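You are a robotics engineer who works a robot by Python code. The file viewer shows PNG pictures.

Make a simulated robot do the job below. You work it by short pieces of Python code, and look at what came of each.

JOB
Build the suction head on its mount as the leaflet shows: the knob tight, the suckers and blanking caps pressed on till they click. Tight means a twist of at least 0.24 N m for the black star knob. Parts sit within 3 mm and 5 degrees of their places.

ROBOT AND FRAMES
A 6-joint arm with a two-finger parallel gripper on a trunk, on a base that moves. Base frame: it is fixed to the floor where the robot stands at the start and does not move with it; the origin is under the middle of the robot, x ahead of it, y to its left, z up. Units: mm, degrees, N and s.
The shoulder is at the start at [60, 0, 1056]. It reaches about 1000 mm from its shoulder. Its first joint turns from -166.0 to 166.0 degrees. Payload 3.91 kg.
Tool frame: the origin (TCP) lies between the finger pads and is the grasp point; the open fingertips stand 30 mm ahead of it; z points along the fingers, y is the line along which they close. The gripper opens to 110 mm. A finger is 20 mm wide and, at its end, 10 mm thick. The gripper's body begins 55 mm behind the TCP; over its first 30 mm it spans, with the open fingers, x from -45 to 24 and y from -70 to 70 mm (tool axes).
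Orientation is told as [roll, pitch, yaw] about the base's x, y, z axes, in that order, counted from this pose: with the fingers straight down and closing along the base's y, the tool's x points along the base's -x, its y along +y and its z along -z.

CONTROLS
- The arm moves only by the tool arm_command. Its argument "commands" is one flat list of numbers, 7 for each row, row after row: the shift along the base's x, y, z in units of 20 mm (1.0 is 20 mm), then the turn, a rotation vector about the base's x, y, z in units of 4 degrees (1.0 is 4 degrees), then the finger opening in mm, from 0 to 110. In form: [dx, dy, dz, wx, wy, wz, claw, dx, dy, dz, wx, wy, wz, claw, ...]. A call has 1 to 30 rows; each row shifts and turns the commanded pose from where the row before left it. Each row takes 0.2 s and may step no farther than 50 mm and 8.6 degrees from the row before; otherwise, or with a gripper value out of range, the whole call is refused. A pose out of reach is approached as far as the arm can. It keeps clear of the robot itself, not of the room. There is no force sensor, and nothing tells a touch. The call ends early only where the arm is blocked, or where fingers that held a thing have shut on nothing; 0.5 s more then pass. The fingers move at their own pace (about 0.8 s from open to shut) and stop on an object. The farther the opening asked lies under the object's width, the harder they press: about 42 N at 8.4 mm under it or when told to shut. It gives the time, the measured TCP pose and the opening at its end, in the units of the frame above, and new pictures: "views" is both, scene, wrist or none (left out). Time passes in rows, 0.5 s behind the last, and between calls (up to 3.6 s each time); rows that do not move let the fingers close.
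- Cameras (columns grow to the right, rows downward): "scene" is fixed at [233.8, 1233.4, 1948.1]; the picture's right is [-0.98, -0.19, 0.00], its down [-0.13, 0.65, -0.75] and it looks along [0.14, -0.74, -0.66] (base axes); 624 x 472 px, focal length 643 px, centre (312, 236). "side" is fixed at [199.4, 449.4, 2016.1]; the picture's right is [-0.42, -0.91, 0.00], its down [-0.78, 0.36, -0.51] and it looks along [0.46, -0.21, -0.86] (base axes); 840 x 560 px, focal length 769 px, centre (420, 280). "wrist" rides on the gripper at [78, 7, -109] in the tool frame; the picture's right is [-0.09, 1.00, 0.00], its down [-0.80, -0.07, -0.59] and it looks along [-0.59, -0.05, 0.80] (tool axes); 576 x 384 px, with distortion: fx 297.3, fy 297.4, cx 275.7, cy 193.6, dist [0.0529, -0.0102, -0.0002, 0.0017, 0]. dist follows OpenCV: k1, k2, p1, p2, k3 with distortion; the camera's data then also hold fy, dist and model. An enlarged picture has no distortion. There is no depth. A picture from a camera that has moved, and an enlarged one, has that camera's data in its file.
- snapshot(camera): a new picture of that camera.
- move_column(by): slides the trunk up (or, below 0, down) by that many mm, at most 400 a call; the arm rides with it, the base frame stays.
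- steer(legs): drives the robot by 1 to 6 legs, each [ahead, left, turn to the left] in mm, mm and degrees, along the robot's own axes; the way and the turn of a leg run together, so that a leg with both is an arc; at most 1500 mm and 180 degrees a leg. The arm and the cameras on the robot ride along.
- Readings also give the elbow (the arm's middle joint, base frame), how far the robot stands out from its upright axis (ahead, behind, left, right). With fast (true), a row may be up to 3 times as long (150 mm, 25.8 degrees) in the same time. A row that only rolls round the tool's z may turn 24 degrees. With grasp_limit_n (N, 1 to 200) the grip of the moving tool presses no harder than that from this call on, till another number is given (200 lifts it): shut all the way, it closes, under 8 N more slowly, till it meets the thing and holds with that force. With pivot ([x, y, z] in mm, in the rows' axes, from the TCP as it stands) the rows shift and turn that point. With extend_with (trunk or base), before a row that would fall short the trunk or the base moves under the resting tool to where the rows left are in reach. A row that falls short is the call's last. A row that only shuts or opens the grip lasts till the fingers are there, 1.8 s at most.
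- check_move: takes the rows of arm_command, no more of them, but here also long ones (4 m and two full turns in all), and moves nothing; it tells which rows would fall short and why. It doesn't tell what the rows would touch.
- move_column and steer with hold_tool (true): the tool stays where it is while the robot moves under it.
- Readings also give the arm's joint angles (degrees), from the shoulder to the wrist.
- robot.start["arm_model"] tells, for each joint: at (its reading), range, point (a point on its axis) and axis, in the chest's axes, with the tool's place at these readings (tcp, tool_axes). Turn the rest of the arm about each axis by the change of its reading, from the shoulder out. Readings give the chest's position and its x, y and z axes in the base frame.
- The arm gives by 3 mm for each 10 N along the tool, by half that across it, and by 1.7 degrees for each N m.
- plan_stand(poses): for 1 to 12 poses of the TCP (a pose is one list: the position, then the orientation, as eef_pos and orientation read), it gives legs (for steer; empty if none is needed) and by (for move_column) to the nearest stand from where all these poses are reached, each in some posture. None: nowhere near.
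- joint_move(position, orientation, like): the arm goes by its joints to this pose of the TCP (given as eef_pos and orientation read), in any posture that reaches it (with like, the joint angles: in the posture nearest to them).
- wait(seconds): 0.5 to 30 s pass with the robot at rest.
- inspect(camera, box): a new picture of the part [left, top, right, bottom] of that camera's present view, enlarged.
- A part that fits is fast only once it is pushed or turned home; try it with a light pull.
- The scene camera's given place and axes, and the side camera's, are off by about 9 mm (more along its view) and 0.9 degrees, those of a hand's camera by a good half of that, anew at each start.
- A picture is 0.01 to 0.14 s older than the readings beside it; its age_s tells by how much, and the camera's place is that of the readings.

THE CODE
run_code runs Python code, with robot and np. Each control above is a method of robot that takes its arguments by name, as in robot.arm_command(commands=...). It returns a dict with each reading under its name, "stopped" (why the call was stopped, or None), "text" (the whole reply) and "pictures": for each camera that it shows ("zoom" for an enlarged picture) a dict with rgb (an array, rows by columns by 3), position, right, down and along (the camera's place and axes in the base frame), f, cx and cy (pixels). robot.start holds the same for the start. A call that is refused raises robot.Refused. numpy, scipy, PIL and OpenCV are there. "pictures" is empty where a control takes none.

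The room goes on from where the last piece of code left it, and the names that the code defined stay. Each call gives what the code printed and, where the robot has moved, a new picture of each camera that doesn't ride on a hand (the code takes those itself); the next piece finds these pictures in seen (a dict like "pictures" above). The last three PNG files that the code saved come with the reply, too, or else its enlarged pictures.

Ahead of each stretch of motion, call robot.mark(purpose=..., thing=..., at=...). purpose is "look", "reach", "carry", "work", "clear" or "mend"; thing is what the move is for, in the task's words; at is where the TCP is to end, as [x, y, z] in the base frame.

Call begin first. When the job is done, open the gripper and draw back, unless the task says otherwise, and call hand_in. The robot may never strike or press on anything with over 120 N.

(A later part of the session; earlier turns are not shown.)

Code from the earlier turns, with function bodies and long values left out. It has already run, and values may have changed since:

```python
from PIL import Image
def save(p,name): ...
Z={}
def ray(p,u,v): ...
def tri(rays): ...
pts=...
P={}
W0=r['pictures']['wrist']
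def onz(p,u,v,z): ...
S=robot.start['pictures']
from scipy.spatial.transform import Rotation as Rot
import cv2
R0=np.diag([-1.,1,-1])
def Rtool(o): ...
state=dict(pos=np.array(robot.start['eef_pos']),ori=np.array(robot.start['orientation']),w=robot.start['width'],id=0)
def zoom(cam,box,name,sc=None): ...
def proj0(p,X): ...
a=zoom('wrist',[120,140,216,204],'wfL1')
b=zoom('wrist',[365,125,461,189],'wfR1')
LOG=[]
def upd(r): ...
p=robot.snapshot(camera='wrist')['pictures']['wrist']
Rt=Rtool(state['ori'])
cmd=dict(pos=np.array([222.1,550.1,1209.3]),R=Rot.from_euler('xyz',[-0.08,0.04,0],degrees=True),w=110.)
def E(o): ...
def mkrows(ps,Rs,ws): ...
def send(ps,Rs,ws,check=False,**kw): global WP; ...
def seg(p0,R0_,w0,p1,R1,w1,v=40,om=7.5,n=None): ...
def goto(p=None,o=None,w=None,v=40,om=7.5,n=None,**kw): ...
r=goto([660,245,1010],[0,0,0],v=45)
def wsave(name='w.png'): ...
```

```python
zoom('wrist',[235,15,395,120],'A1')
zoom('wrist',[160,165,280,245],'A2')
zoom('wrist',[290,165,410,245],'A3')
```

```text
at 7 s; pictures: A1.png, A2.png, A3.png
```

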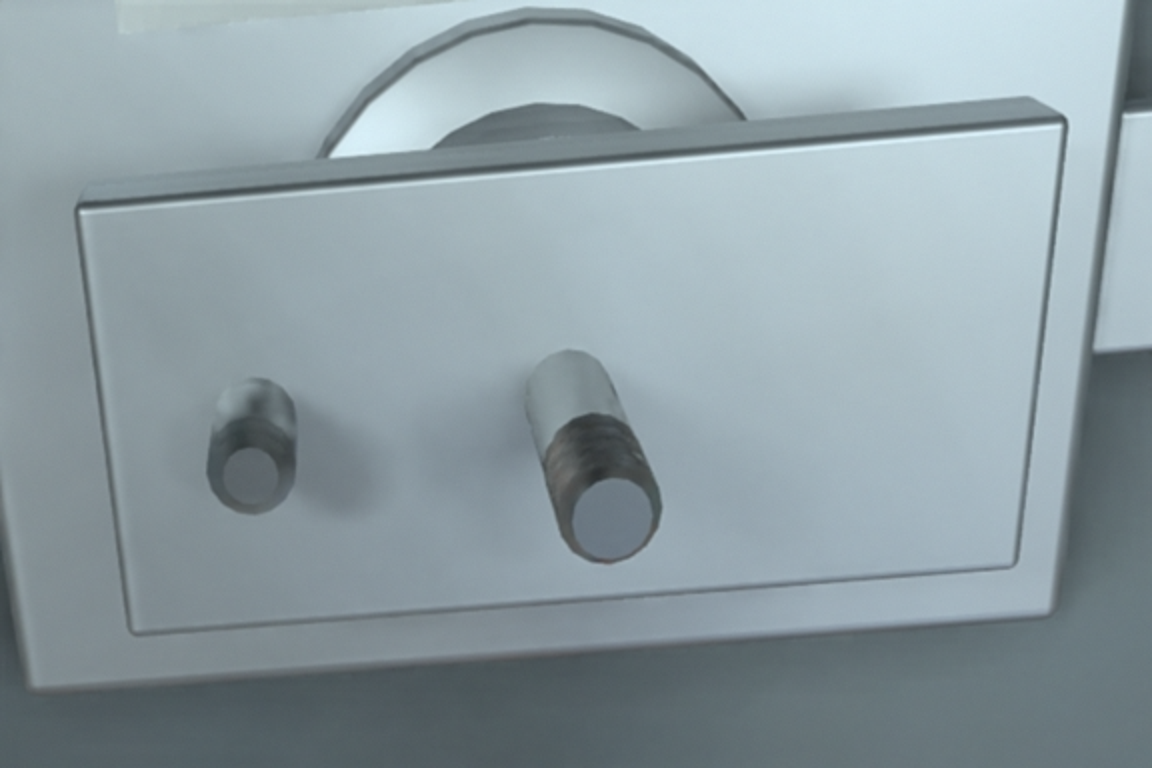

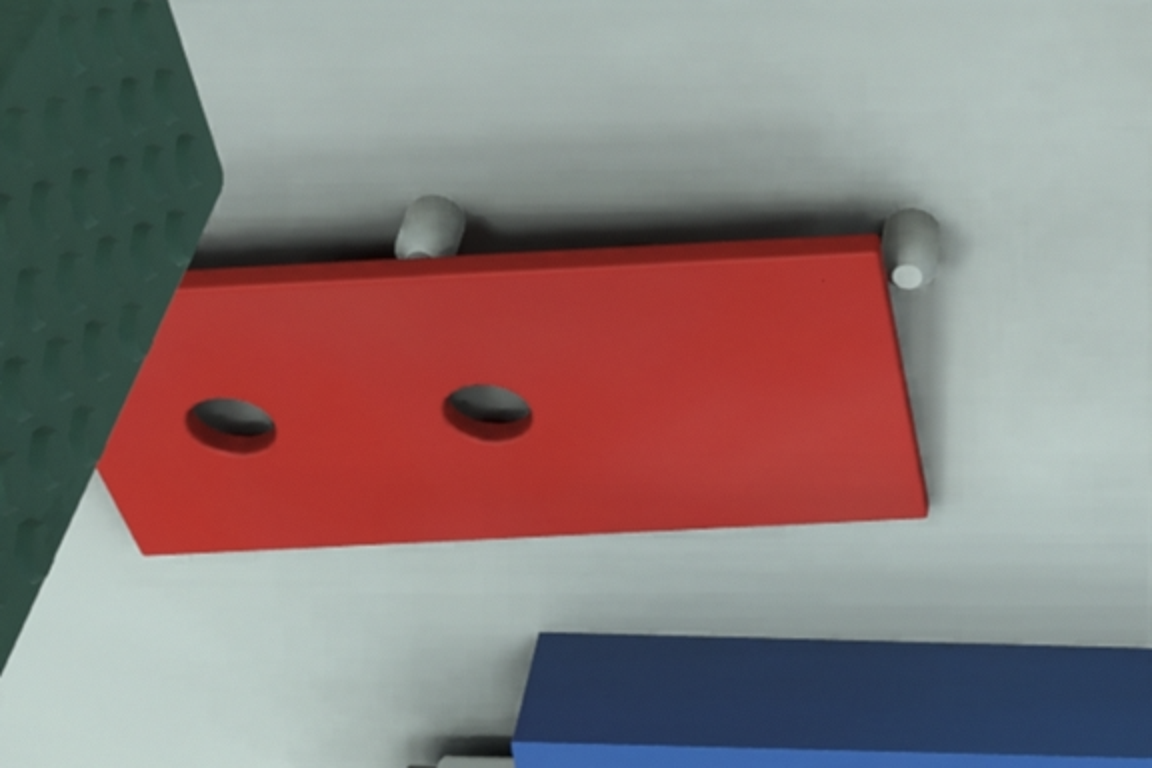

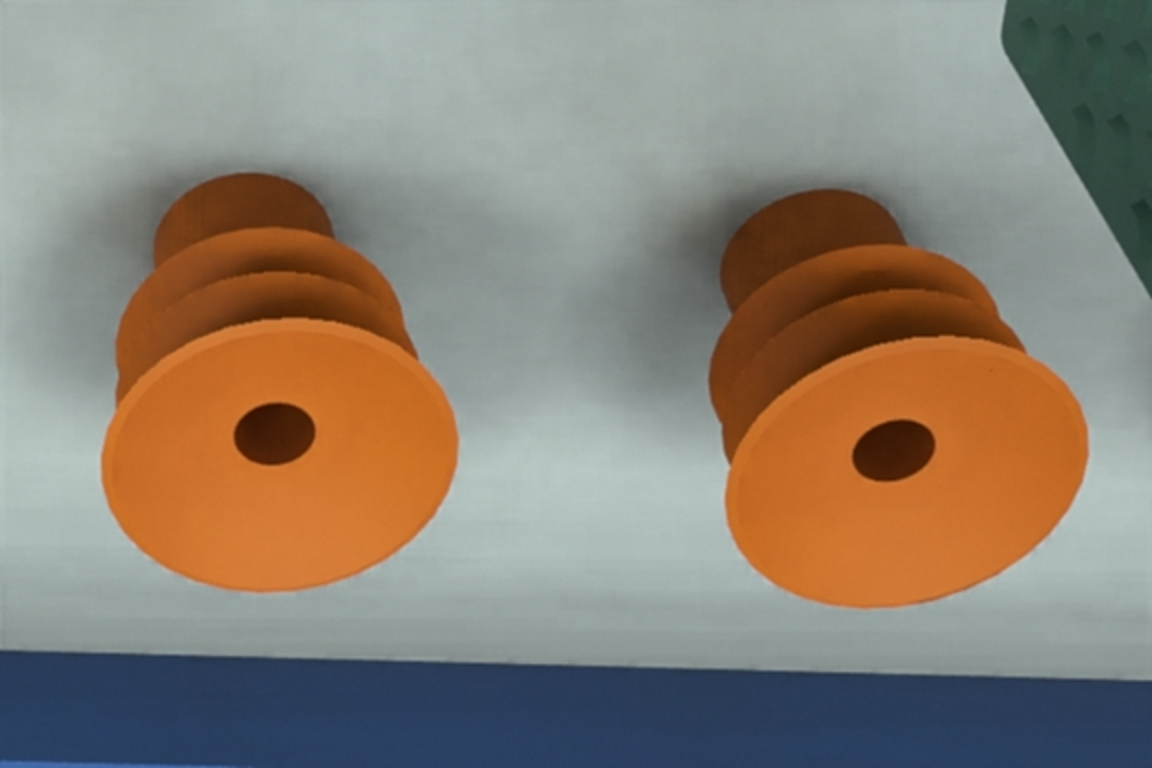

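```python
zoom('wrist',[30,135,140,210],'A4',1)
zoom('wrist',[470,150,570,230],'A5',1)
zoom('scene',[150,232,210,282],'cf2')
```

```text
at 7 s; pictures: A4.png, A5.png, cf2.png
```

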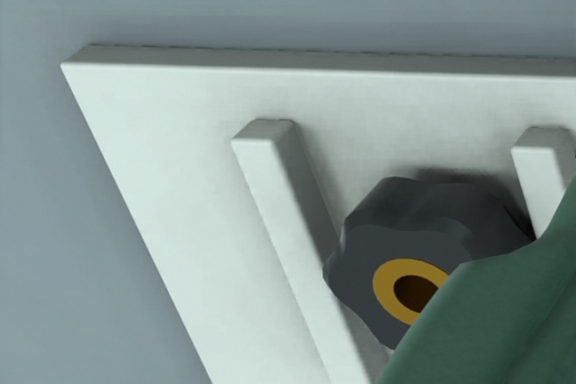

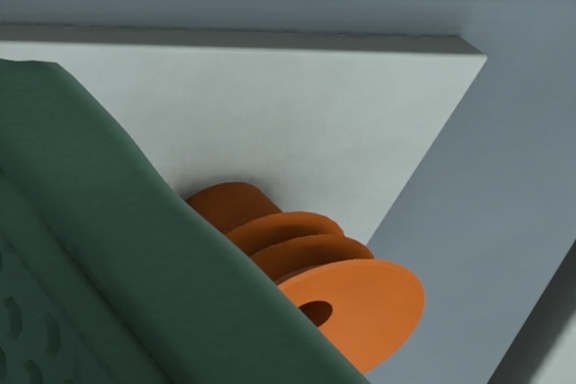

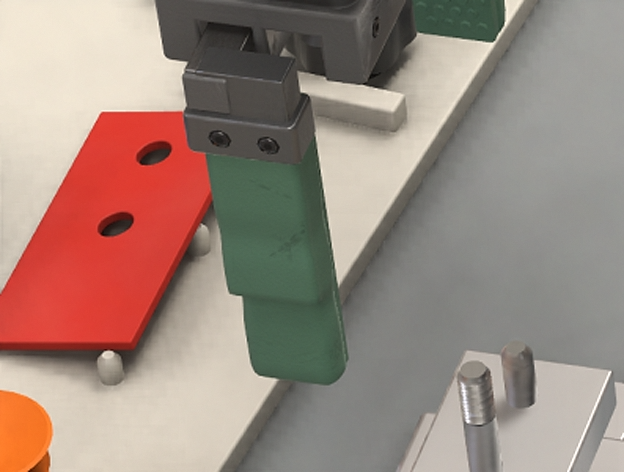

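```python
from scipy.optimize import least_squares
from scipy.sparse import lil_matrix
OBS=[]
for k,v in pts.items():
    for n,a,b in v: OBS.append((k,n,a,b,1.2))
def add(pic,d,s=2.0):
    for k,(a,b) in d.items(): OBS.append((k,pic,a,b,s))
add('wfL1',{'T:L+':(634,140),'T:L-':(757,528)},3); add('wfR1',{'T:R+':(435,117),'T:R-':(365,535)},3)
add('cf0',{'T:sa':(357,125),'T:sb':(428,133)},1.5); add('cf1',{'T:sa':(302,131),'T:sb':(373,141)},1.5); add('cf2',{'T:sa':(220,139),'T:sb':(268,146)},1.5)
add('A1',{'stud':(612,519),'studb':(570,394),'pin':(250,476),'m_NR':(76,208),'m_NL':(1067,118),'m_FL':(1017,568),'m_FR':(131,636)},2.5)
add('A2',{'g_h0':(487,412),'g_h1':(231,425),'g_NL':(879,252),'g_FL':(927,517),'g_FR':(144,555),'peg':(906,276),'b_NR':(512,742),'b_NRb':(539,633)},2)
add('A3',{'su4':(280,455),'su3':(906,471),'su4h':(274.5,433.5),'su3h':(894,450.5)},2)
add('A4',{'tray_NR':(60,66),'knob':(417,294)},1.5); add('A5',{'tray_NL':(488,56)},1.5)
add('s4',{'peg':(146,487),'b_NRb':(294,134),'b_NR':(294,77),'g_h0':(375,307),'g_h1':(532,245.5),'g_FL':(68,314),'g_FR':(570,118),'g_NR':(685,298),'g_NL':(175,501)},1.5)
add('c4',{'peg':(293,415),'b_NRb':(127,235),'b_NR':(112,168),'g_h0':(303,245),'g_h1':(353,152),'g_FL':(117,401),'g_FR':(282,98),'g_NR':(485,96),'g_NL':(327,402)},1.5)
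add('s3',{'su4h':(591,302),'su3h':(442,345.5),'su2h':(290.5,389.5),'su1h':(138,434)},1); add('c3',{'su4h':(421.5,162),'su3h':(376,229),'su2h':(327,299),'su1h':(275,374),'tray_NL':(317,470)},1)
TP={'T:L+':([10,-55,30],0.25),'T:L-':([-10,-55,30],0.25),'T:R+':([10,55,30],0.25),'T:R-':([-10,55,30],0.25),'T:sa':([-5.5,72,-30],[0.3,10,10]),'T:sb':([5.5,72,-30],[0.3,10,10])}
LEVEL=[['m_FL','m_NL','m_NR','m_FR','studb'],['n1','n2','n3','n4','n5','n6'],['b_h0','b_h1','b_FL','b_NL','b_NR','b_FR'],['su1','su2','su3','su4'],['su1h','su2h','su3h','su4h'],['tray_NR','tray_NL','tray_FL','b_NLb','b_NRb']]
VERT=[['stud','studb'],['b_NR','b_NRb'],['b_NL','b_NLb']]
HE_t=np.array([78.3,7,-108.8])
M=np.array([[-0.0885,0.996,0],[-0.7995,-0.071,-0.5963],[-0.594,-0.0528,0.8027]]).T; HE_R=Rot.from_matrix(M).as_matrix()
def camR(p): return Rot.from_matrix(np.array([p['right'],p['down'],p['along']]).T).as_matrix()
def pose_prior(st):
    R=Rtool(st['ori']);t=st['pos'].copy();sg=0.7
    if 'wcam' in st:
        R2=camR(st['wcam'])@HE_R.T; R=Rot.from_matrix([R,R2]).mean().as_matrix()
        t=(t+st['wcam']['position']-R@HE_t)/2; sg=0.5
    return t,R,sg
CAL={'wrist':np.zeros(6),'scene':np.zeros(6),'side':np.zeros(6)}; POSE={}
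def rv(x): return cv2.Rodrigues(np.radians(np.array(x,float)))[0]
FIX={c:(np.array(S[c]['position'],float),camR(S[c])) for c in('scene','side')}
def toolpose(st):
    if st['id'] in POSE: return POSE[st['id']]
    return pose_prior(st)[:2]
def campose(p,cal=None,tp=None):
    cal=CAL if cal is None else cal; c=cal[p['cam']]
    if p['cam']=='wrist':
        t,R=toolpose(p['state']) if tp is None else tp
        return t+R@(HE_t+c[:3]), R@rv(c[3:])@HE_R
    t,R=FIX[p['cam']]; return t+c[:3], rv(c[3:])@R
def pix(p,tR,X):
    d=(np.array(X,float)-tR[0])@tR[1]; s=p['sc']
    return np.stack([(p['cx']+p['f']*d[...,0]/d[...,2])*s,(p['cy']+p['f']*d[...,1]/d[...,2])*s],-1)
def proj(n,X): return pix(Z[n],campose(Z[n]),X)
def cray(n,u,v):
    p=Z[n];t,R=campose(p);s=p['sc'];d=R@[(u/s-p['cx'])/p['f'],(v/s-p['cy'])/p['f'],1];return t,d/np.linalg.norm(d)
def atz(n,u,v,z):
    o,d=cray(n,u,v);return o+d*(z-o[2])/d[2]
def BA(show=None):
    cnt={}
    for o in OBS: cnt.setdefault(o[0],set()).add((Z[o[1]]['cam'],Z[o[1]]['state']['id'] if (Z[o[1]]['cam']=='wrist')!=o[0].startswith('T:') else 0))
    names=[k for k in cnt if len(cnt[k])>1 or k in TP]; obs=[o for o in OBS if o[0] in names]
    sts={Z[o[1]]['state']['id']:Z[o[1]]['state'] for o in obs if (Z[o[1]]['cam']=='wrist' or o[0].startswith('T:'))}
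    ids=list(sts); pri={i:pose_prior(sts[i]) for i in ids}; cams=list(CAL)
    for k in names:
        if k not in P: P[k]=np.array(TP[k][0],float) if k in TP else tri([cray(o[1],o[2],o[3]) for o in obs if o[0]==k])[0]
    x0=np.concatenate([CAL[c] for c in cams]+[np.zeros(6*len(ids))]+[P[k] for k in names])
    def un(x):
        cal={c:x[6*i:6*i+6] for i,c in enumerate(cams)}; dp=x[18:18+6*len(ids)].reshape(-1,6)
        po={i:(pri[i][0]+dp[j,:3],rv(dp[j,3:])@pri[i][1]) for j,i in enumerate(ids)}
        return cal,dp,po,dict(zip(names,x[18+6*len(ids):].reshape(-1,3)))
    bypic={}
    for o in obs: bypic.setdefault(o[1],[]).append(o)
    obs=[o for n in bypic for o in bypic[n]]
    arr={n:np.array([o[2:] for o in l],float) for n,l in bypic.items()}
    def f(x):
        cal,dp,po,X=un(x);res=[]
        for n,l in bypic.items():
            p=Z[n];tp=po.get(p['state']['id']);cp=campose(p,cal,tp)
            Y=np.array([tp[0]+tp[1]@X[o[0]] if o[0].startswith('T:') else X[o[0]] for o in l])
            res.append(((pix(p,cp,Y)-arr[n][:,:2])/arr[n][:,2:]).ravel())
        for c in cams: res.append(cal[c]/(np.array([4,4,4,.5,.5,.5]) if c=='wrist' else np.array([10,10,10,.9,.9,.9])))
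        for j,i in enumerate(ids): res.append(dp[j]/np.array([pri[i][2]]*3+[0.05]*3))
        for k in names:
            if k in TP: res.append((X[k]-TP[k][0])/np.array(TP[k][1]))
        for g in LEVEL:
            z=np.array([X[k][2] for k in g if k in X]); res.append((z-z.mean())/0.25)
        for a,b in VERT:
            if a in X and b in X: res.append((X[a]-X[b])[:2]/0.15)
        return np.concatenate(res)
    s=least_squares(f,x0,loss='soft_l1',f_scale=2,x_scale='jac',max_nfev=40)
    cal,dp,po,X=un(s.x); CAL.update(cal); POSE.update(po); P.update(X)
    C=np.sqrt(np.diag(np.linalg.pinv(s.jac.T@s.jac)))
    print('cost',round(s.cost,1),len(s.fun),len(x0))
    for i,c in enumerate(cams): print(c,cal[c].round(2),C[6*i:6*i+6].round(2))
    print({i:dp[j].round(2).tolist() for j,i in enumerate(ids)})
    for j,k in enumerate(names):
        if show is None or any(k.startswith(a) for a in show): print(k,X[k].round(1),C[18+6*len(ids)+3*j:][:3].round(1))
    for j,o in enumerate(obs):
        e=s.fun[2*j:2*j+2]
        if abs(e).max()>2.5: print('OUT',o,e.round(1))
BA()
```

```text
cost 758.2 352 183
wrist [-5.69 -6.98 14.44  0.43  0.25 -0.14] [1.6  1.4  2.83 0.21 0.37 0.2 ]
scene [-14.02   4.57   0.19   0.08   0.23  -0.35] [5.48 6.28 6.37 0.21 0.27 0.22]
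side [ 4.21  2.12  6.88 -0.   -0.26  0.17] [4.99 8.47 6.51 0.26 0.3  0.21]
{0: [7.16, 0.17, -0.47, -0.01, 0.0, -0.01], 1: [4.25, -0.06, 0.0, -0.0, 0.0, -0.01], 2: [27.81, -14.8, -17.89, 0.03, 0.42, -0.03]}
cap1 [861.5 -12.9 828. ] [12.  15.8 16.2]
cap2 [839.3  22.6 830.7] [11.6 15.3 16. ]
knob [780.4  47.7 838.2] [10.7 14.8 15.8]
g_h0 [817.  136.8 826.6] [11.  13.5 15.8]
g_h1 [817.8 106.2 825. ] [11.1 14.  15.9]
g_FL [838.5 184.9 824.7] [11.3 12.8 15.8]
g_NL [793.  185.5 833.4] [10.6 12.8 15.6]
g_FR [841.3  87.3 819.4] [11.5 14.3 16. ]
g_NR [795.   88.6 828.5] [10.8 14.2 15.8]
tray_NR [733.2 -12.3 822.8] [ 9.9 15.7 15.8]
stud [670.  248.8 908.9] [ 8.8 11.7 14.3]
studb [669.9 248.8 870.8] [ 8.8 11.7 14.8]
pin [670.8 218.7 885.9] [ 8.8 12.1 14.6]
m_FL [689.6 292.4 870.9] [ 9.  11.1 14.8]
m_NL [650.2 292.7 870.9] [ 8.5 11.1 14.8]
m_NR [650.2 204.7 870.8] [ 8.6 12.3 14.8]
m_FR [689.5 204.5 870.7] [ 9.1 12.3 14.8]
boltL [671.1 323.2 825.8] [ 8.9 10.8 15.5]
n1 [911.1 422.8 852.9] [12.   9.7 15.4]
n2 [907.  381.  852.9] [11.9 10.3 15.4]
n3 [902.5 339.2 852.9] [11.9 10.8 15.4]
n4 [890.8 235.2 852.8] [11.9 12.1 15.4]
n5 [886.3 193.4 852.8] [11.8 12.7 15.4]
n6 [881.8 151.6 852.8] [11.8 13.3 15.4]
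b_h0 [897.1 287.9 839.2] [12.  11.5 15.6]
b_h1 [893.9 258.5 839.2] [12.  11.8 15.6]
b_FL [936.5 441.3 839.2] [12.4  9.6 15.6]
b_NL [890.7 446.5 839.2] [11.7  9.5 15.6]
b_NLb [890.7 446.5 822.7] [11.7  9.5 15.8]
b_NR [857.3 133.6 839.1] [11.6 13.5 15.6]
b_FR [903. 128. 839.] [12.2 13.7 15.6]
su1 [823.6 439.4 863.4] [10.7  9.4 15. ]
su2 [816.6 377.4 863.3] [10.6 10.2 15. ]
su3 [809.6 315.5 863.3] [10.6 11.  15. ]
su4 [802.8 252.7 863.2] [10.5 11.8 15. ]
tray_FL [949.7 460.6 822.8] [12.6  9.3 15.8]
T:L+ [  9.7 -54.8  30. ] [0.3 0.2 0.2]
T:L- [ -9.3 -55.1  30.3] [0.4 0.2 0.3]
T:R+ [ 9.6 49.7 30. ] [0.3 2.3 0.2]
T:R- [-9.6 50.2 30.8] [0.3 2.2 0.6]
T:sa [ -8.3  72.9 -35.3] [1.8 4.2 3.6]
T:sb [  2.6  72.9 -35.3] [1.7 4.2 3.6]
peg [798.8 188.4 831. ] [10.7 12.7 15.6]
b_NRb [857.2 133.6 821.2] [11.6 13.5 15.9]
su4h [801.  252.5 862.3] [10.5 11.8 15. ]
su3h [808.1 314.7 862.3] [10.5 11.  15. ]
tray_NL [788.  484.3 823.6] [10.3  9.2 15.8]
su2h [815.4 378.  862.5] [10.6 10.1 15. ]
su1h [822.1 440.  862.6] [10.6  9.4 15. ]
OUT ('g_FR', 's1', 338, 260, 1.2) [-0.  -3.2]
OUT ('knob', 'c1', 321, 190, 1.2) [ 2.8 -0.8]
OUT ('g_NL', 'c1', 190, 409, 1.2) [-2.6 -0.7]
OUT ('tray_NR', 'c1', 461, 152, 1.2) [ 9.4 -8.4]
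OUT ('m_NR', 'c2', 372, 98, 1.2) [ 3.4 -4.4]
OUT ('m_FR', 'c2', 279, 85, 1.2) [ 2.4 -4.6]
OUT ('n1', 's3', 107, 254, 1.2) [3.4 0.5]
OUT ('n2', 's3', 206, 225, 1.2) [3.  0.5]
OUT ('b_FL', 's3', 51, 238, 1.2) [3.6 0.5]
OUT ('b_NL', 's3', 74, 330, 1.2) [3.9 0.4]
OUT ('b_NLb', 's3', 81, 351, 1.2) [ 4.  -1.6]
OUT ('tray_FL', 's3', 6, 249, 1.2) [2.9 0.5]
OUT ('n1', 'c3', 156, 337, 1.2) [-4.6  3. ]
OUT ('n2', 'c3', 193, 287, 1.2) [-4.5  3. ]
OUT ('n3', 'c3', 229, 241, 1.2) [-4.3  1.5]
OUT ('b_FL', 'c3', 108, 369, 1.2) [-4.2  2.7]
OUT ('b_NL', 'c3', 177, 385, 1.2) [-6.4  4.1]
OUT ('b_NLb', 'c3', 181, 404, 1.2) [-4.3  2.7]
OUT ('su1', 'c3', 274.5, 370, 1.2) [-3.5  1. ]
OUT ('tray_FL', 'c3', 78, 408, 1.2) [-2.9  2.4]
OUT ('su4h', 'c3', 421.5, 162, 1) [ 2.7 -3.9]
OUT ('su3h', 'c3', 376, 229, 1) [ 0.9 -3.7]
OUT ('tray_NL', 'c3', 317, 470, 1) [-8.1 11.8]
OUT ('T:sa', 'cf2', 220, 139, 1.5) [2.9 1.4]
OUT ('g_NL', 'A2', 879, 252, 2) [-5.9 -1.1]
OUT ('g_FL', 'A2', 927, 517, 2) [-3.8 -0.9]
OUT ('b_NR', 'A2', 512, 742, 2) [-0.2 -3. ]
OUT ('tray_NR', 'A4', 60, 66, 1.5) [5.4 1.8]
OUT ('knob', 'A4', 417, 294, 1.5) [ 9.8 -0.3]
OUT ('g_h1', 's4', 532, 245.5, 1.5) [ 0.6 -2.9]
OUT ('g_FR', 's4', 570, 118, 1.5) [ 0.3 -3.7]
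OUT ('b_NRb', 'c4', 127, 235, 1.5) [ 0.4 -3.2]
at 7 s; pictures: none, as the robot has not moved
```

```python
class _S: pass
def least_squares(f,x0,f_scale=2,**kw):
    x=np.array(x0,float)
    for it in range(10):
        r=f(x); J=np.empty((len(r),len(x)))
        for i in range(len(x)):
            y=x.copy();y[i]+=1e-4;J[:,i]=(f(y)-r)/1e-4
        dx=np.zeros(len(x)); w=np.ones(len(r))
        for k in range(1 if it<2 else 8):
            dx=np.linalg.solve((J.T*w)@J+1e-9*np.eye(len(x)),-(J.T*w)@r); w=1/np.sqrt(1+((r+J@dx)/f_scale)**2)
        x+=dx
        if it>=2 and abs(dx).max()<0.02: break
    s=_S();s.x=x;s.fun=f(x);s.jac=J*np.sqrt(w)[:,None];s.cost=float(s.fun@s.fun/2);return s
BA()
```

```text
cost 46.3 352 183
wrist [-2.17 -4.49  7.58  0.36  0.3  -0.18] [0.46 0.43 0.43 0.12 0.18 0.12]
scene [ 1.61  9.01  1.55 -0.55  1.31 -1.31] [2.45 3.05 2.85 0.11 0.11 0.1 ]
side [-2.48  0.8  -5.24  0.45  0.06  0.24] [2.93 3.37 3.44 0.15 0.19 0.11]
{0: [0.49, -0.05, -0.12, -0.0, 0.0, -0.0], 1: [-0.72, 0.14, -0.13, -0.0, -0.0, 0.0], 2: [0.09, -0.07, 0.14, 0.0, 0.01, -0.0]}
cap1 [809.6  23.3 880.2] [1.2 1.3 1.6]
cap2 [789.7  55.9 881.1] [1.2 1.2 1.6]
knob [735.5  78.9 885.5] [1.  1.1 1.4]
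g_h0 [771.7 161.7 872. ] [0.9 0.8 1.2]
g_h1 [771.4 133.6 871.8] [0.9 0.8 1.2]
g_FL [793.7 206.3 867.6] [0.9 0.7 1.2]
g_NL [750.3 207.1 876.6] [0.9 0.7 1.1]
g_FR [793.  116.1 867.2] [1.  0.9 1.2]
g_NR [749.5 117.  876.2] [0.9 0.9 1.2]
tray_NR [694.9  19.7 864.7] [0.9 1.2 1.1]
stud [636.4 265.2 943.3] [0.6 0.5 1. ]
studb [636.4 265.3 906.7] [0.6 0.5 1. ]
pin [636.5 236.9 923.3] [0.7 0.6 1.2]
m_FL [655.3 306.9 906.7] [0.7 0.6 1. ]
m_NL [617.8 307.1 906.6] [0.6 0.6 1. ]
m_NR [617.6 223.4 906.6] [0.6 0.6 1. ]
m_FR [654.9 223.2 906.6] [0.7 0.6 1. ]
boltL [637.  337.2 864.3] [0.8 0.7 1.3]
n1 [864.2 434.  894.6] [1.2 0.9 1.2]
n2 [860.  393.9 894.7] [1.2 0.9 1.2]
n3 [855.3 353.9 894.6] [1.2 0.9 1.2]
n4 [843.8 254.7 894.6] [1.1 0.9 1.3]
n5 [839.3 214.8 894.6] [1.1 0.9 1.3]
n6 [834.7 175.  894.7] [1.1 0.9 1.3]
b_h0 [849.6 305.2 882.4] [1.1 0.9 1.1]
b_h1 [846.4 277.1 882.4] [1.1 0.9 1.1]
b_FL [888.  452.  882.3] [1.3 1.  1.1]
b_NL [844.4 456.8 882.4] [1.1 0.9 1.1]
b_NLb [844.4 456.8 864.7] [1.1 0.9 1.1]
b_NR [810.7 158.  882.4] [1.  0.8 1.1]
b_FR [854.1 153.  882.4] [1.1 1.  1.1]
su1 [784.  448.5 899.1] [1.1 0.9 1.1]
su2 [777.1 389.  899.1] [1.  0.8 1.1]
su3 [770.2 329.2 899.1] [0.9 0.7 1.1]
su4 [763.5 269.3 899.1] [0.9 0.6 1.1]
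tray_FL [901.8 470.1 864.7] [1.3 1.  1.1]
T:L+ [  9.9 -55.   29.9] [0.2 0.2 0.2]
T:L- [ -9.8 -55.1  30.1] [0.2 0.2 0.2]
T:R+ [ 9.8 55.  29.9] [0.2 0.2 0.2]
T:R- [-9.8 55.1 30.1] [0.2 0.2 0.2]
T:sa [ -5.5  74.8 -49.5] [0.2 1.6 1.4]
T:sb [  5.4  74.9 -49.7] [0.2 1.6 1.4]
peg [756.4 209.2 873.2] [0.9 0.7 1.2]
b_NRb [810.7 158.  864.7] [1.  0.8 1.1]
su4h [763.5 269.1 895.9] [0.9 0.6 1.1]
su3h [770.3 329.1 895.9] [0.9 0.7 1.1]
tray_NL [748.1 487.4 864.7] [1.  1.  1.1]
su2h [777.2 389.  895.9] [1.  0.8 1.1]
su1h [784.  448.6 895.9] [1.  0.8 1.1]
at 7 s; pictures: none, as the robot has not moved
```

```python
for k,a,b in [('railA_far_L',(417,280),(221,237)),('railA_near_L',(490,455),(353,261)),('railB_far',(605,227),(283,150))]:
    print(k,tri([cray('s1',*a),cray('c1',*b)]))
Rg=E([0,11.7,-0.4]); n=Rg.apply([0,0,1])
pre=P['g_h0']+n*(30+30)
robot.mark(purpose='reach',thing='red gasket',at=pre.tolist())
def path(wps,v=40,om=7.5,**kw):
    # smooth path through waypoints [(pos,rot,width)], corners rounded
    from scipy.interpolate import PchipInterpolator
    ps=[cmd['pos']]+[np.array(w[0],float) for w in wps]; Rs=[cmd['R']]+[w[1] if isinstance(w[1],Rot) else E(w[1]) for w in wps]
    d=[max(np.linalg.norm(ps[i+1]-ps[i])/(wps[i][3] if len(wps[i])>3 else v),np.degrees((Rs[i+1]*Rs[i].inv()).magnitude())/om,0.3) for i in range(len(wps))]
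    T=np.concatenate([[0],np.cumsum(d)]); fp=PchipInterpolator(T,np.array(ps))
    n=int(np.ceil(T[-1]*1.15))
    while True:
        t=np.arange(1,n+1)/n; s=(t-0.15*np.sin(2*np.pi*t)/(2*np.pi))*T[-1]
        i=np.clip(np.searchsorted(T,s-1e-9)-1,0,len(wps)-1)
        Q=[Rot.from_rotvec((Rs[k+1]*Rs[k].inv()).as_rotvec()*(a-T[k])/d[k])*Rs[k] for a,k in zip(s,i)]
        pp=list(fp(s)); ww=[wps[k][2] for k in i]
        rows=np.array(mkrows(pp,Q,ww)).reshape(-1,7)
        if np.linalg.norm(rows[:,:3],axis=1).max()*20<49.5 and np.linalg.norm(rows[:,3:6],axis=1).max()*4<8.55: break
        n+=1
    return send(pp,Q,ww,**kw)
print(pre)
r=path([([745,185,985],[0,7,0],110),(pre,Rg,100,30)])
wsave()
```

```text
railA_far_L (array([774.95379113,  99.53492152, 870.47686071]), [0.35943440840180446, 0.35943440840217417])
railA_near_L (array([713.94907843, 107.49756862, 874.24759904]), [0.08064532083138201, 0.0806453208312198])
railB_far (array([766.24908404,  43.65861752, 873.86209083]), [0.4471380120427836, 0.4471380120430728])
[783.84127904 161.59649286 930.71208849]
t 8.2 pos [782.0, 161.4, 930.5] ori [-0.2, 11.8, -0.5] w 100.1 stopped None j [-12.9, 44.5, 0.0, 84.0, 2.9, 63.0, 11.8] chest [248.9, 110.6, 1055.6]
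  cmd [783.8 161.6 930.7] [ 0.  11.7 -0.4] read-cmd [-1.8 -0.2 -0.2] cam-cmd [-1.3 -0.6 -0.4]
at 8 s; pictures: scene, side, w.png
```

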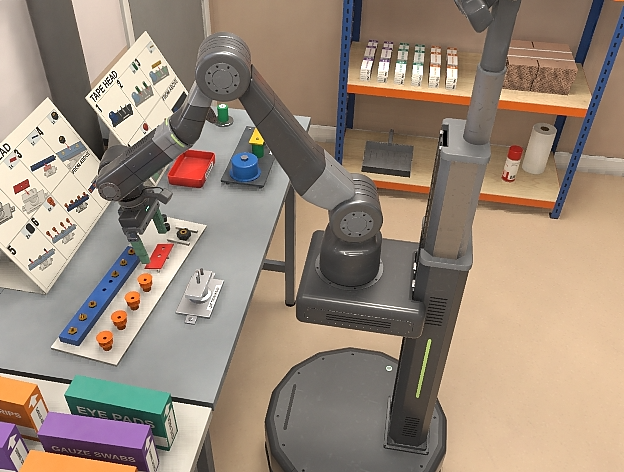

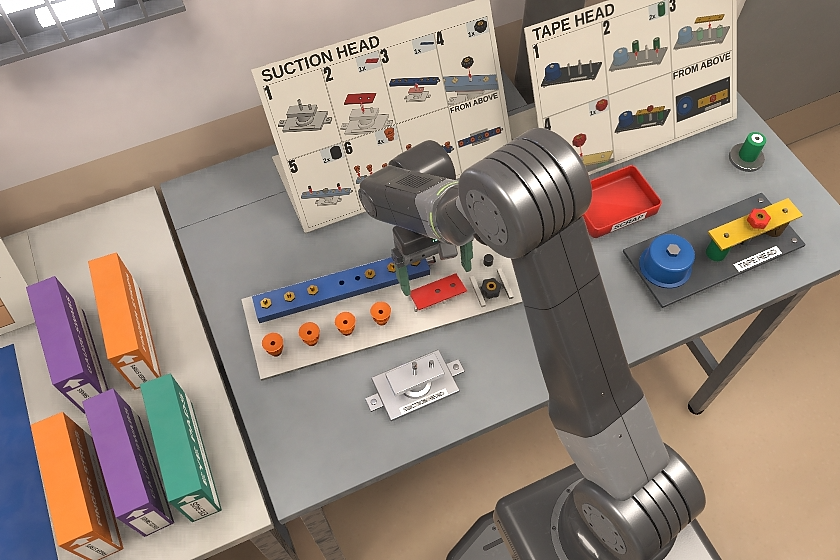

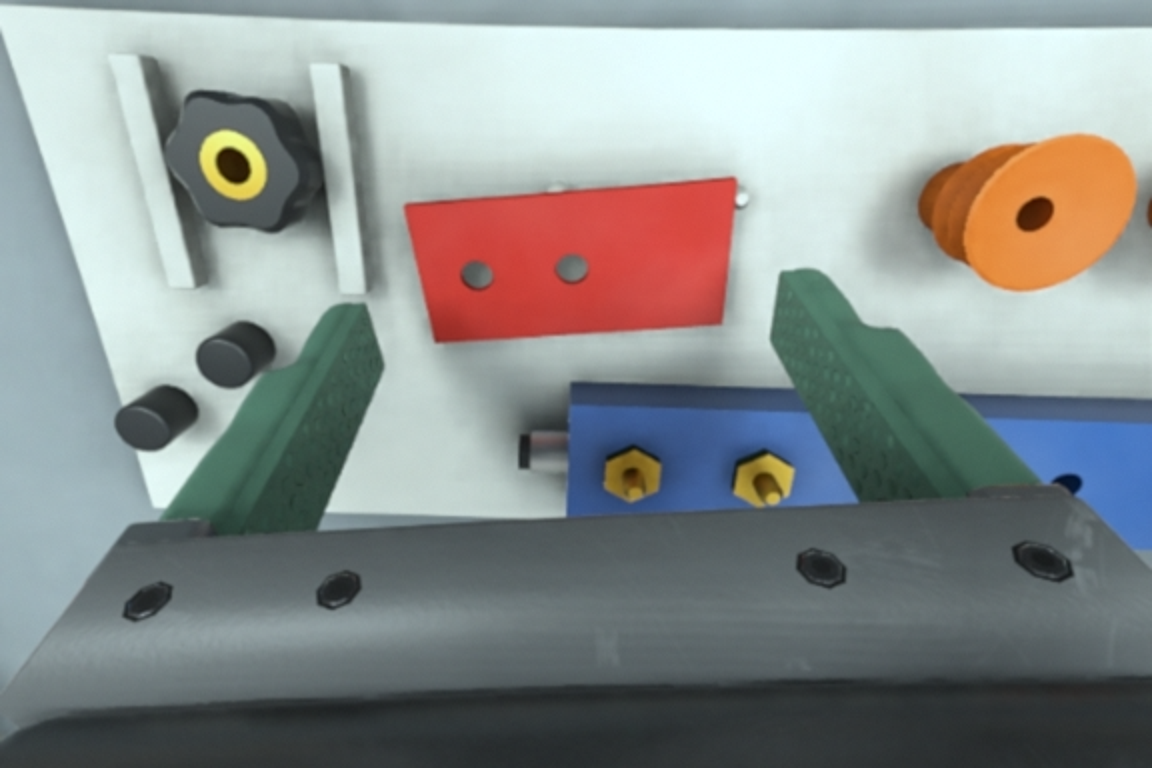

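```python
zoom('wrist',[150,75,385,215],'B1')
zoom('wrist',[50,20,190,150],'B2')
zoom('wrist',[50,150,150,230],'B3')
for k in ['g_h0','g_h1','g_FL','g_NL','g_FR','g_NR','peg','b_NR','b_NRb']: print(k,proj('B1',P[k]).round())
print(proj('B2',P['knob']),proj('B3',P['cap1']),proj('B3',P['cap2']))
```

```text
g_h0 [664. 350.]
g_h1 [431. 366.]
g_FL [1030.  484.]
g_NL [1066.  132.]
g_FR [328. 530.]
g_NR [252. 198.]
peg [1075.  184.]
b_NR [659. 682.]
b_NRb [659. 623.]
[555.06052461 397.10181675] [315.87680491 646.09411308] [685.05917004 342.33725534]
at 8 s; pictures: B1.png, B2.png, B3.png
```

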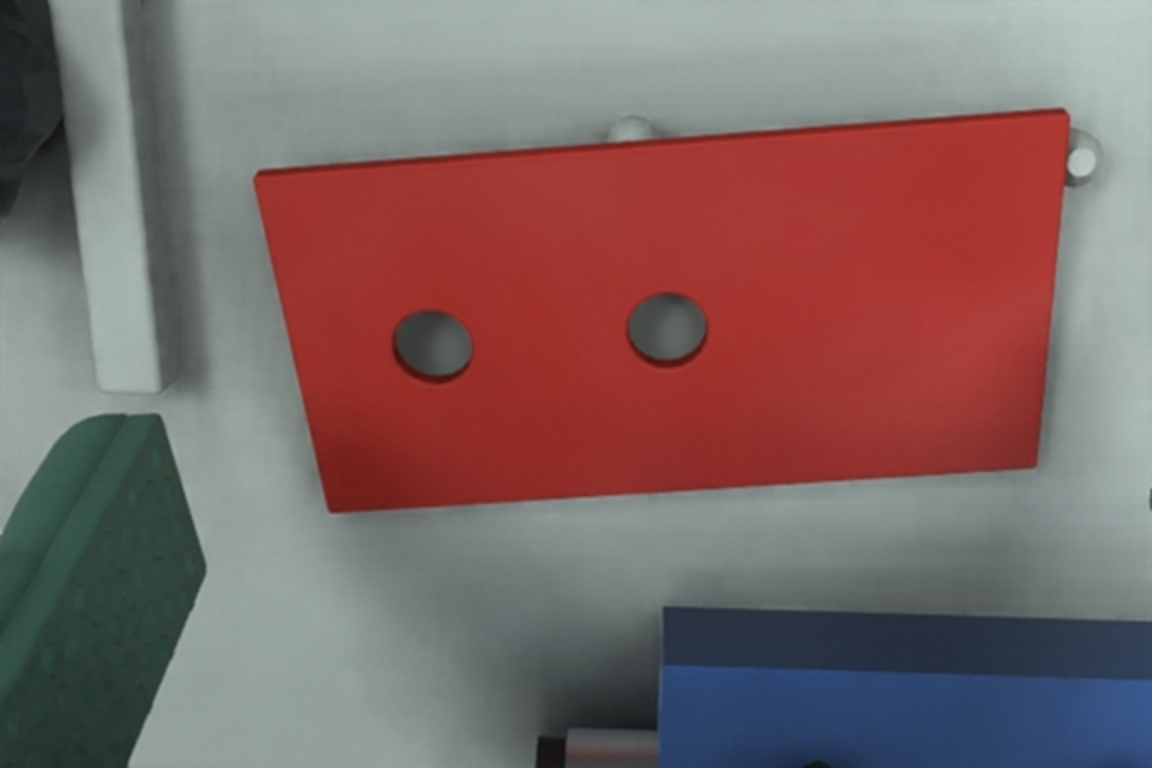

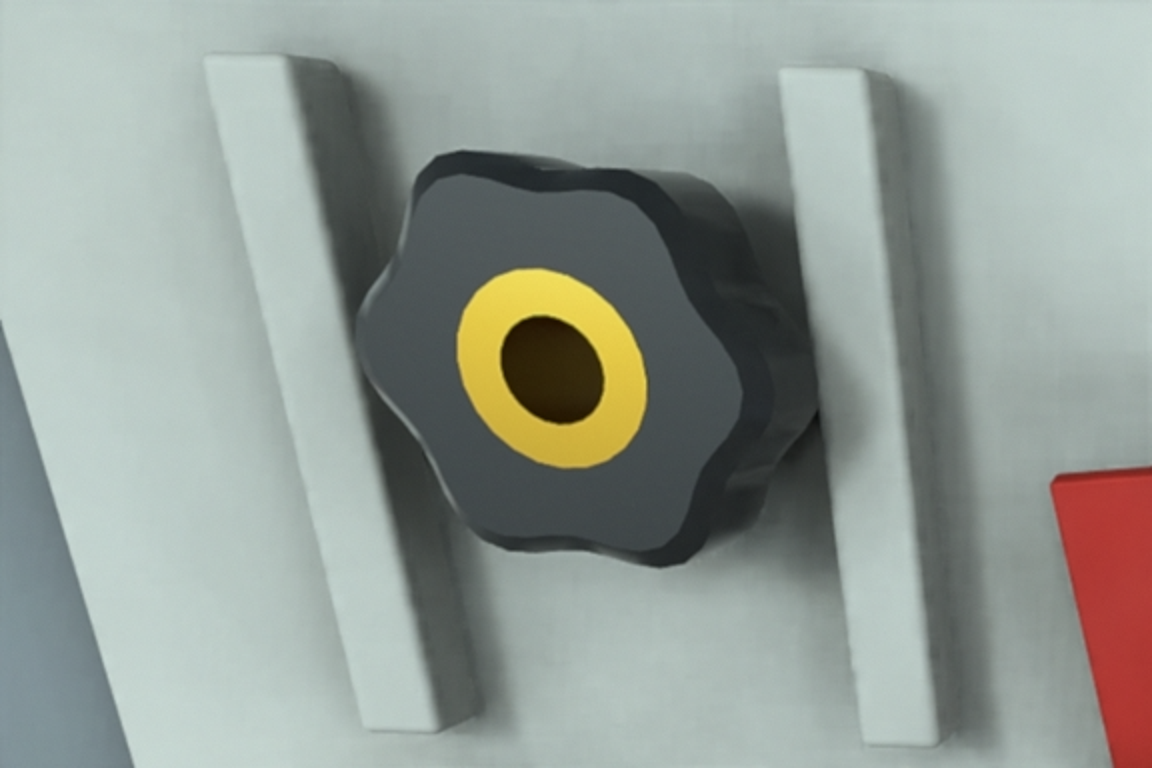

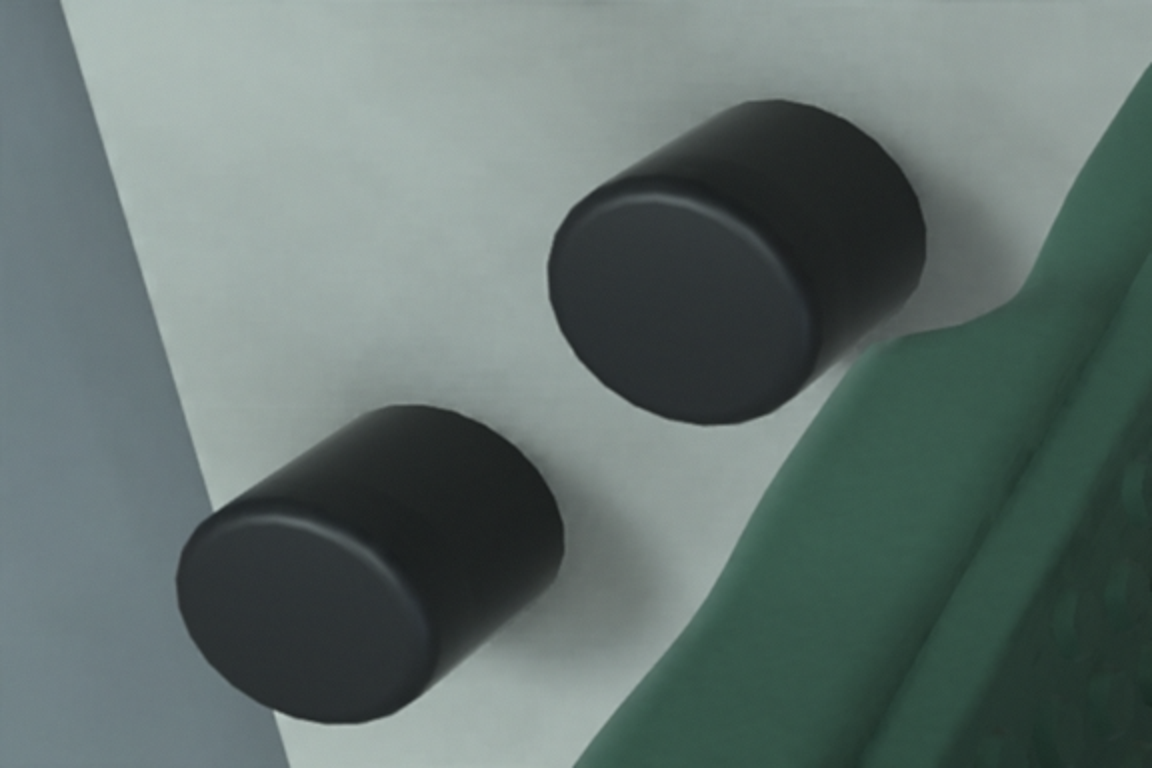

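```python
zoom('wrist',[295,205,405,265],'B4')
zoom('wrist',[452,60,574,150],'B5')
zoom('scene',[112,225,182,275],'cf3')
for k in ['n5','n6']: print(k,proj('B4',P[k]).round())
for k in ['su4','su4h']: print(k,proj('B5',P[k]).round())
t,R=toolpose(state)
for k in ['T:sa','T:sb']: print(k,proj('cf3',t+R@(P[k]+[0,-5,0])).round())
```

```text
n5 [923. 553.]
n6 [218. 529.]
su4 [688. 463.]
su4h [645. 453.]
T:sa [172. 151.]
T:sb [210. 149.]
at 8 s; pictures: B4.png, B5.png, cf3.png
```

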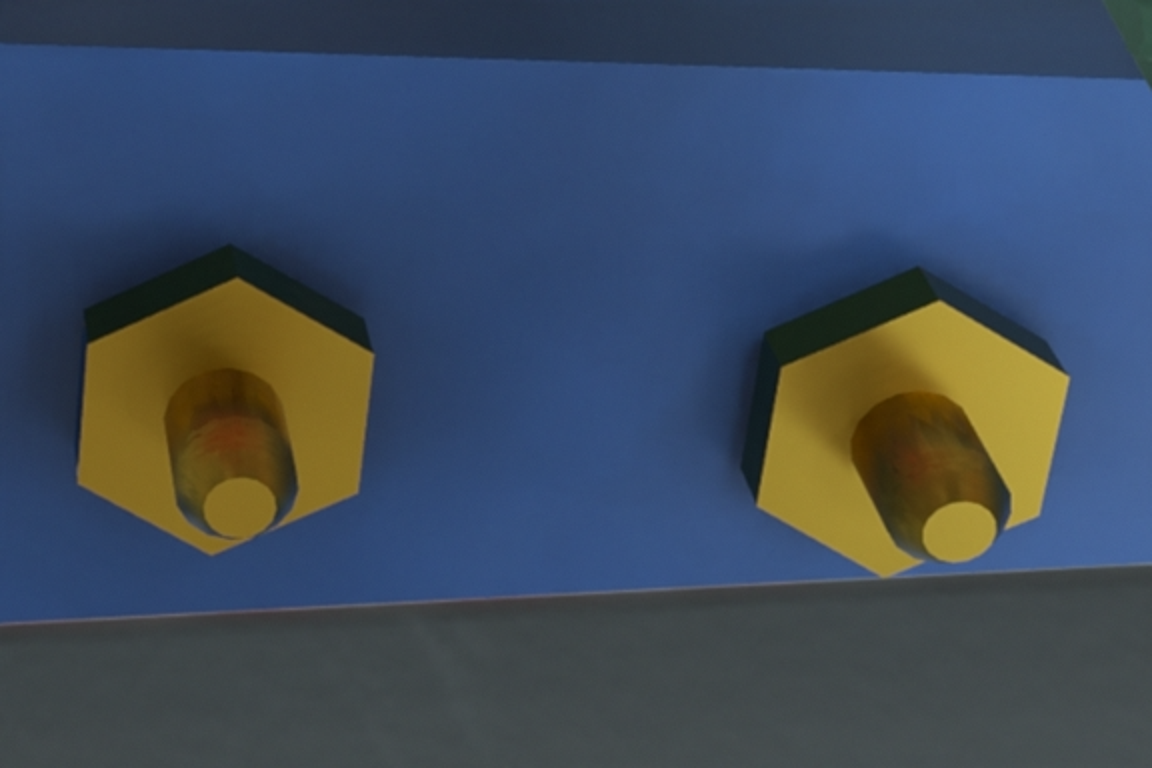

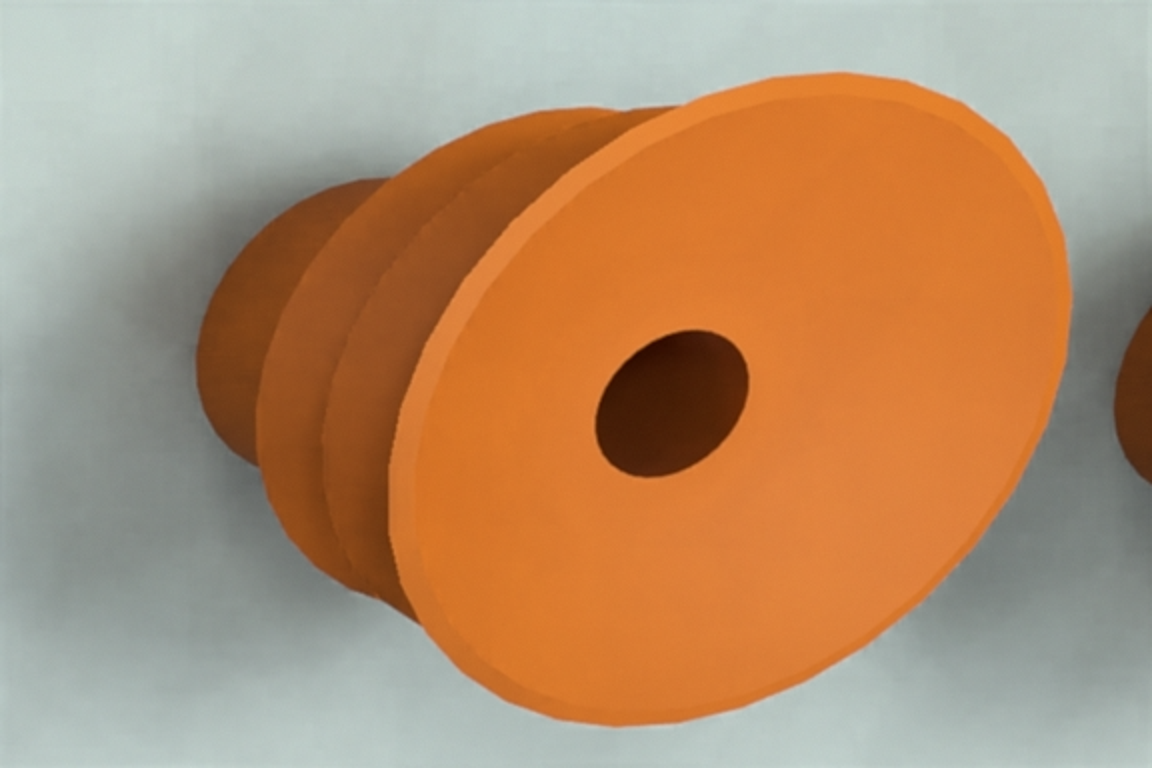

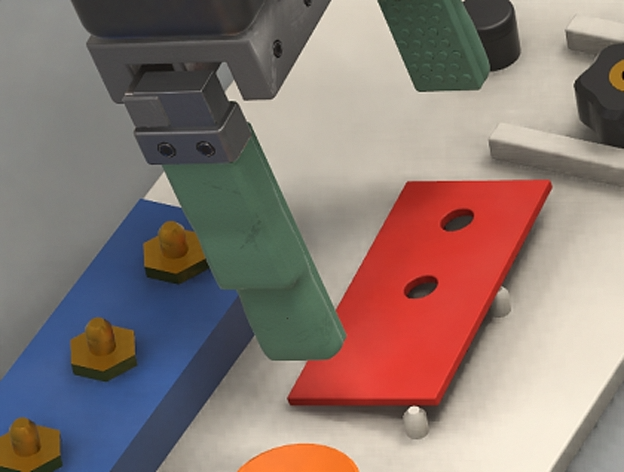

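```python
import inspect as _i
def fshift(k,st): return np.array([0,(-1 if k.startswith('T:L') else 1)*(st['w']-110)/2,0])
def BA(show=None):
    cnt={}
    for o in OBS: cnt.setdefault(o[0],set()).add((Z[o[1]]['cam'],Z[o[1]]['state']['id'] if (Z[o[1]]['cam']=='wrist')!=(o[0][1]==':') else 0))
    names=[k for k in cnt if len(cnt[k])>1 or k in TP]; obs=[o for o in OBS if o[0] in names]
    sts={Z[o[1]]['state']['id']:Z[o[1]]['state'] for o in obs if (Z[o[1]]['cam']=='wrist' or o[0][1]==':')}
    ids=list(sts); pri={i:pose_prior(sts[i]) for i in ids}; cams=list(CAL)
    for k in names:
        if k not in P: P[k]=np.array(TP[k][0],float) if k in TP else tri([cray(o[1],o[2],o[3]) for o in obs if o[0]==k])[0]
    x0=np.concatenate([CAL[c] for c in cams]+[np.zeros(6*len(ids))]+[P[k] for k in names])
    def un(x):
        cal={c:x[6*i:6*i+6] for i,c in enumerate(cams)}; dp=x[18:18+6*len(ids)].reshape(-1,6)
        po={i:(pri[i][0]+dp[j,:3],rv(dp[j,3:])@pri[i][1]) for j,i in enumerate(ids)}
        return cal,dp,po,dict(zip(names,x[18+6*len(ids):].reshape(-1,3)))
    bypic={}
    for o in obs: bypic.setdefault(o[1],[]).append(o)
    obs=[o for n in bypic for o in bypic[n]]
    arr={n:np.array([o[2:] for o in l],float) for n,l in bypic.items()}
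    def f(x):
        cal,dp,po,X=un(x);res=[]
        for n,l in bypic.items():
            p=Z[n];tp=po.get(p['state']['id']);cp=campose(p,cal,tp)
            Y=np.array([tp[0]+tp[1]@(X[o[0]]+(fshift(o[0],p['state']) if o[0][0]=='T' else 0)) if o[0][1]==':' else X[o[0]] for o in l])
            res.append(((pix(p,cp,Y)-arr[n][:,:2])/arr[n][:,2:]).ravel())
        for c in cams: res.append(cal[c]/(np.array([4,4,4,.5,.5,.5]) if c=='wrist' else np.array([10,10,10,.9,.9,.9])))
        for j,i in enumerate(ids): res.append(dp[j]/np.array([pri[i][2]]*3+[0.05]*3))
        for k in names:
            if k in TP: res.append((X[k]-TP[k][0])/np.array(TP[k][1]))
        for g in LEVEL:
            z=np.array([X[k][2] for k in g if k in X])
            if len(z)>1: res.append((z-z.mean())/0.25)
        for a,b in VERT:
            if a in X and b in X: res.append((X[a]-X[b])[:2]/0.15)
        return np.concatenate(res)
    s=least_squares(f,x0)
    cal,dp,po,X=un(s.x); CAL.update(cal); POSE.update(po); P.update(X)
    C=np.sqrt(np.diag(np.linalg.pinv(s.jac.T@s.jac)))
    print('cost',round(s.cost,1),len(s.fun),len(x0))
    for i,c in enumerate(cams): print(c,cal[c].round(2),C[6*i:6*i+6].round(2))
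    for j,i in enumerate(ids): print('pose',i,dp[j].round(2),'est-cmd',(po[i][0]-sts[i]['cmdpos']).round(1) if 'cmdpos' in sts[i] else '')
    for j,k in enumerate(names):
        if show is None or any(k.startswith(a) for a in show): print(k,X[k].round(1),C[18+6*len(ids)+3*j:][:3].round(1))
    for j,o in enumerate(obs):
        e=s.fun[2*j:2*j+2]
        if abs(e).max()>2.5: print('OUT',o,e.round(1))
add('B1',{'g_h0':(667.5,329.5),'g_h1':(433,346),'g_FL':(1037,467),'g_NL':(1070,113),'g_FR':(330,514),'g_NR':(253,177),'peg':(1081,162),'b_NR':(664,665),'b_NRb':(663,606),'T:L+':(161,413),'T:L-':(207,570)},1.5)
add('B2',{'knob':(552.5,369.5),'rA_far':(939,744),'rA_near':(864,69)},2); add('B3',{'cap2':(680,308),'cap1':(303,617)},5)
add('B4',{'n6':(240,508),'n5':(959,532)},2); add('B5',{'su4h':(672,404)},2)
add('cf3',{'T:sa':(166,150),'T:sb':(205,149),'T:L-':(415,92),'T:L+':(481,90)},1.5)
BA()
print(atz('B2',939,744,873),atz('B2',864,69,873))
```

```text
cost 63.0 400 189
wrist [-1.94 -4.55  7.02  0.31  0.33 -0.17] [0.38 0.35 0.38 0.1  0.14 0.1 ]
scene [ 2.1   4.38  0.1  -0.48  1.3  -1.36] [2.05 2.24 2.34 0.09 0.09 0.08]
side [-1.59 -3.   -7.99  0.6   0.08  0.26] [2.62 2.74 2.86 0.13 0.16 0.09]
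pose 0 [ 1.02 -0.01 -0.3  -0.    0.   -0.  ] est-cmd 
pose 1 [-0.59 -0.04  0.03  0.   -0.    0.  ] est-cmd 
pose 2 [-0.78 -0.    0.25  0.   -0.    0.01] est-cmd [-0.5 -0.9 -0.5]
pose 3 [ 0.53  0.03 -0.09  0.    0.01 -0.02] est-cmd [-1.1 -0.3 -0.4]
cap1 [806.7  25.  882.5] [0.8 0.9 1.1]
cap2 [787.1  57.3 883.1] [0.7 0.8 1.2]
knob [733.5  80.  887.1] [0.5 0.6 0.8]
g_h0 [769.3 162.4 874. ] [0.5 0.4 0.7]
g_h1 [768.9 134.5 874. ] [0.5 0.5 0.7]
g_FL [791.3 206.8 869.7] [0.5 0.4 0.7]
g_NL [748.5 207.4 878. ] [0.5 0.4 0.6]
g_FR [790.4 117.3 869.3] [0.6 0.5 0.8]
g_NR [747.3 117.9 878.1] [0.5 0.5 0.7]
tray_NR [692.9  21.4 866.8] [0.6 0.8 0.7]
stud [634.9 265.2 944.9] [0.4 0.4 0.7]
studb [634.9 265.3 908.4] [0.4 0.4 0.7]
pin [635.  237.1 925. ] [0.5 0.4 0.9]
m_FL [653.8 306.8 908.4] [0.5 0.5 0.6]
m_NL [616.4 306.9 908.3] [0.5 0.5 0.6]
m_NR [616.2 223.7 908.3] [0.5 0.5 0.7]
m_FR [653.3 223.5 908.3] [0.5 0.4 0.7]
boltL [635.5 337.  866.3] [0.6 0.6 1.1]
n1 [861.2 433.5 897.4] [0.9 0.7 0.8]
n2 [857.  393.6 897.5] [0.8 0.7 0.8]
n3 [852.3 353.8 897.5] [0.8 0.7 0.8]
n4 [840.7 255.2 897.5] [0.8 0.7 0.8]
n5 [836.5 215.9 897.6] [0.6 0.5 0.8]
n6 [832.  176.1 897.5] [0.6 0.5 0.8]
b_h0 [847.  305.2 884.5] [0.8 0.7 0.7]
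b_h1 [843.8 277.3 884.5] [0.8 0.7 0.7]
b_FL [885.4 451.3 884.4] [0.9 0.7 0.7]
b_NL [842.  456.1 884.5] [0.8 0.7 0.7]
b_NLb [842.  456.1 866.8] [0.8 0.7 0.7]
b_NR [808.  158.9 884.5] [0.6 0.5 0.7]
b_FR [851.2 153.9 884.4] [0.8 0.7 0.7]
su1 [782.  447.7 900.9] [0.8 0.7 0.8]
su2 [775.  388.5 900.9] [0.8 0.6 0.8]
su3 [768.  329.  900.9] [0.6 0.5 0.7]
su4 [761.3 269.3 900.9] [0.6 0.4 0.8]
tray_FL [899.2 469.3 866.8] [1.  0.8 0.7]
T:L+ [  9.9 -55.1  30. ] [0.2 0.2 0.2]
T:L- [ -9.8 -55.3  30.1] [0.2 0.2 0.2]
T:R+ [ 9.9 55.2 29.9] [0.2 0.2 0.2]
T:R- [-9.8 55.3 30. ] [0.2 0.2 0.2]
T:sa [ -5.5  72.6 -48.9] [0.2 0.8 0.7]
T:sb [  5.3  72.6 -48.9] [0.2 0.8 0.7]
peg [754.3 209.5 875. ] [0.5 0.4 0.7]
b_NRb [807.9 158.8 866.8] [0.6 0.5 0.7]
su4h [761.1 269.1 897.8] [0.5 0.4 0.6]
su3h [768.1 328.8 897.7] [0.6 0.5 0.7]
tray_NL [746.1 486.4 866.8] [0.7 0.7 0.7]
su2h [775.1 388.5 897.8] [0.7 0.6 0.7]
su1h [782.  447.9 897.8] [0.8 0.7 0.7]
OUT ('g_NL', 'c1', 190, 409, 1.2) [-3.  -0.7]
[771.82501599 100.5591784  873.        ] [712.5875255  107.17951526 873.        ]
at 8 s; pictures: none, as the robot has not moved
```

```python
t,R=toolpose(state)
Rg=E([0.1,11.4,-0.6]); n=Rg.apply([0,0,1]); xg=Rg.apply([1,0,0])
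tgt=P['g_h0']+1.2*xg+n*26.6
c=cmd['pos']+(tgt-t); print(tgt,c)
robot.mark(purpose='reach',thing='red gasket',at=tgt.tolist())
r=goto(c,Rg,96,v=10)
zoom('wrist',[160,110,420,240],'C1')
zoom('scene',[122,228,182,278],'cf4')
```

```text
[775.69044933 162.28932577 899.85035606] [776.83293221 162.58388883 900.29625867]
t 9.6 pos [776.4, 162.3, 899.7] ori [-0.1, 11.5, -0.6] w 96.2 stopped None j [-13.2, 46.9, 0.0, 86.2, 3.1, 58.1, 11.8] chest [248.9, 110.6, 1055.5]
  cmd [776.8 162.6 900.3] [ 0.1 11.4 -0.6] read-cmd [-0.4 -0.3 -0.6] cam-cmd [ 0.9 -0.5 -0.8]
at 10 s; pictures: scene, side, C1.png, cf4.png
```

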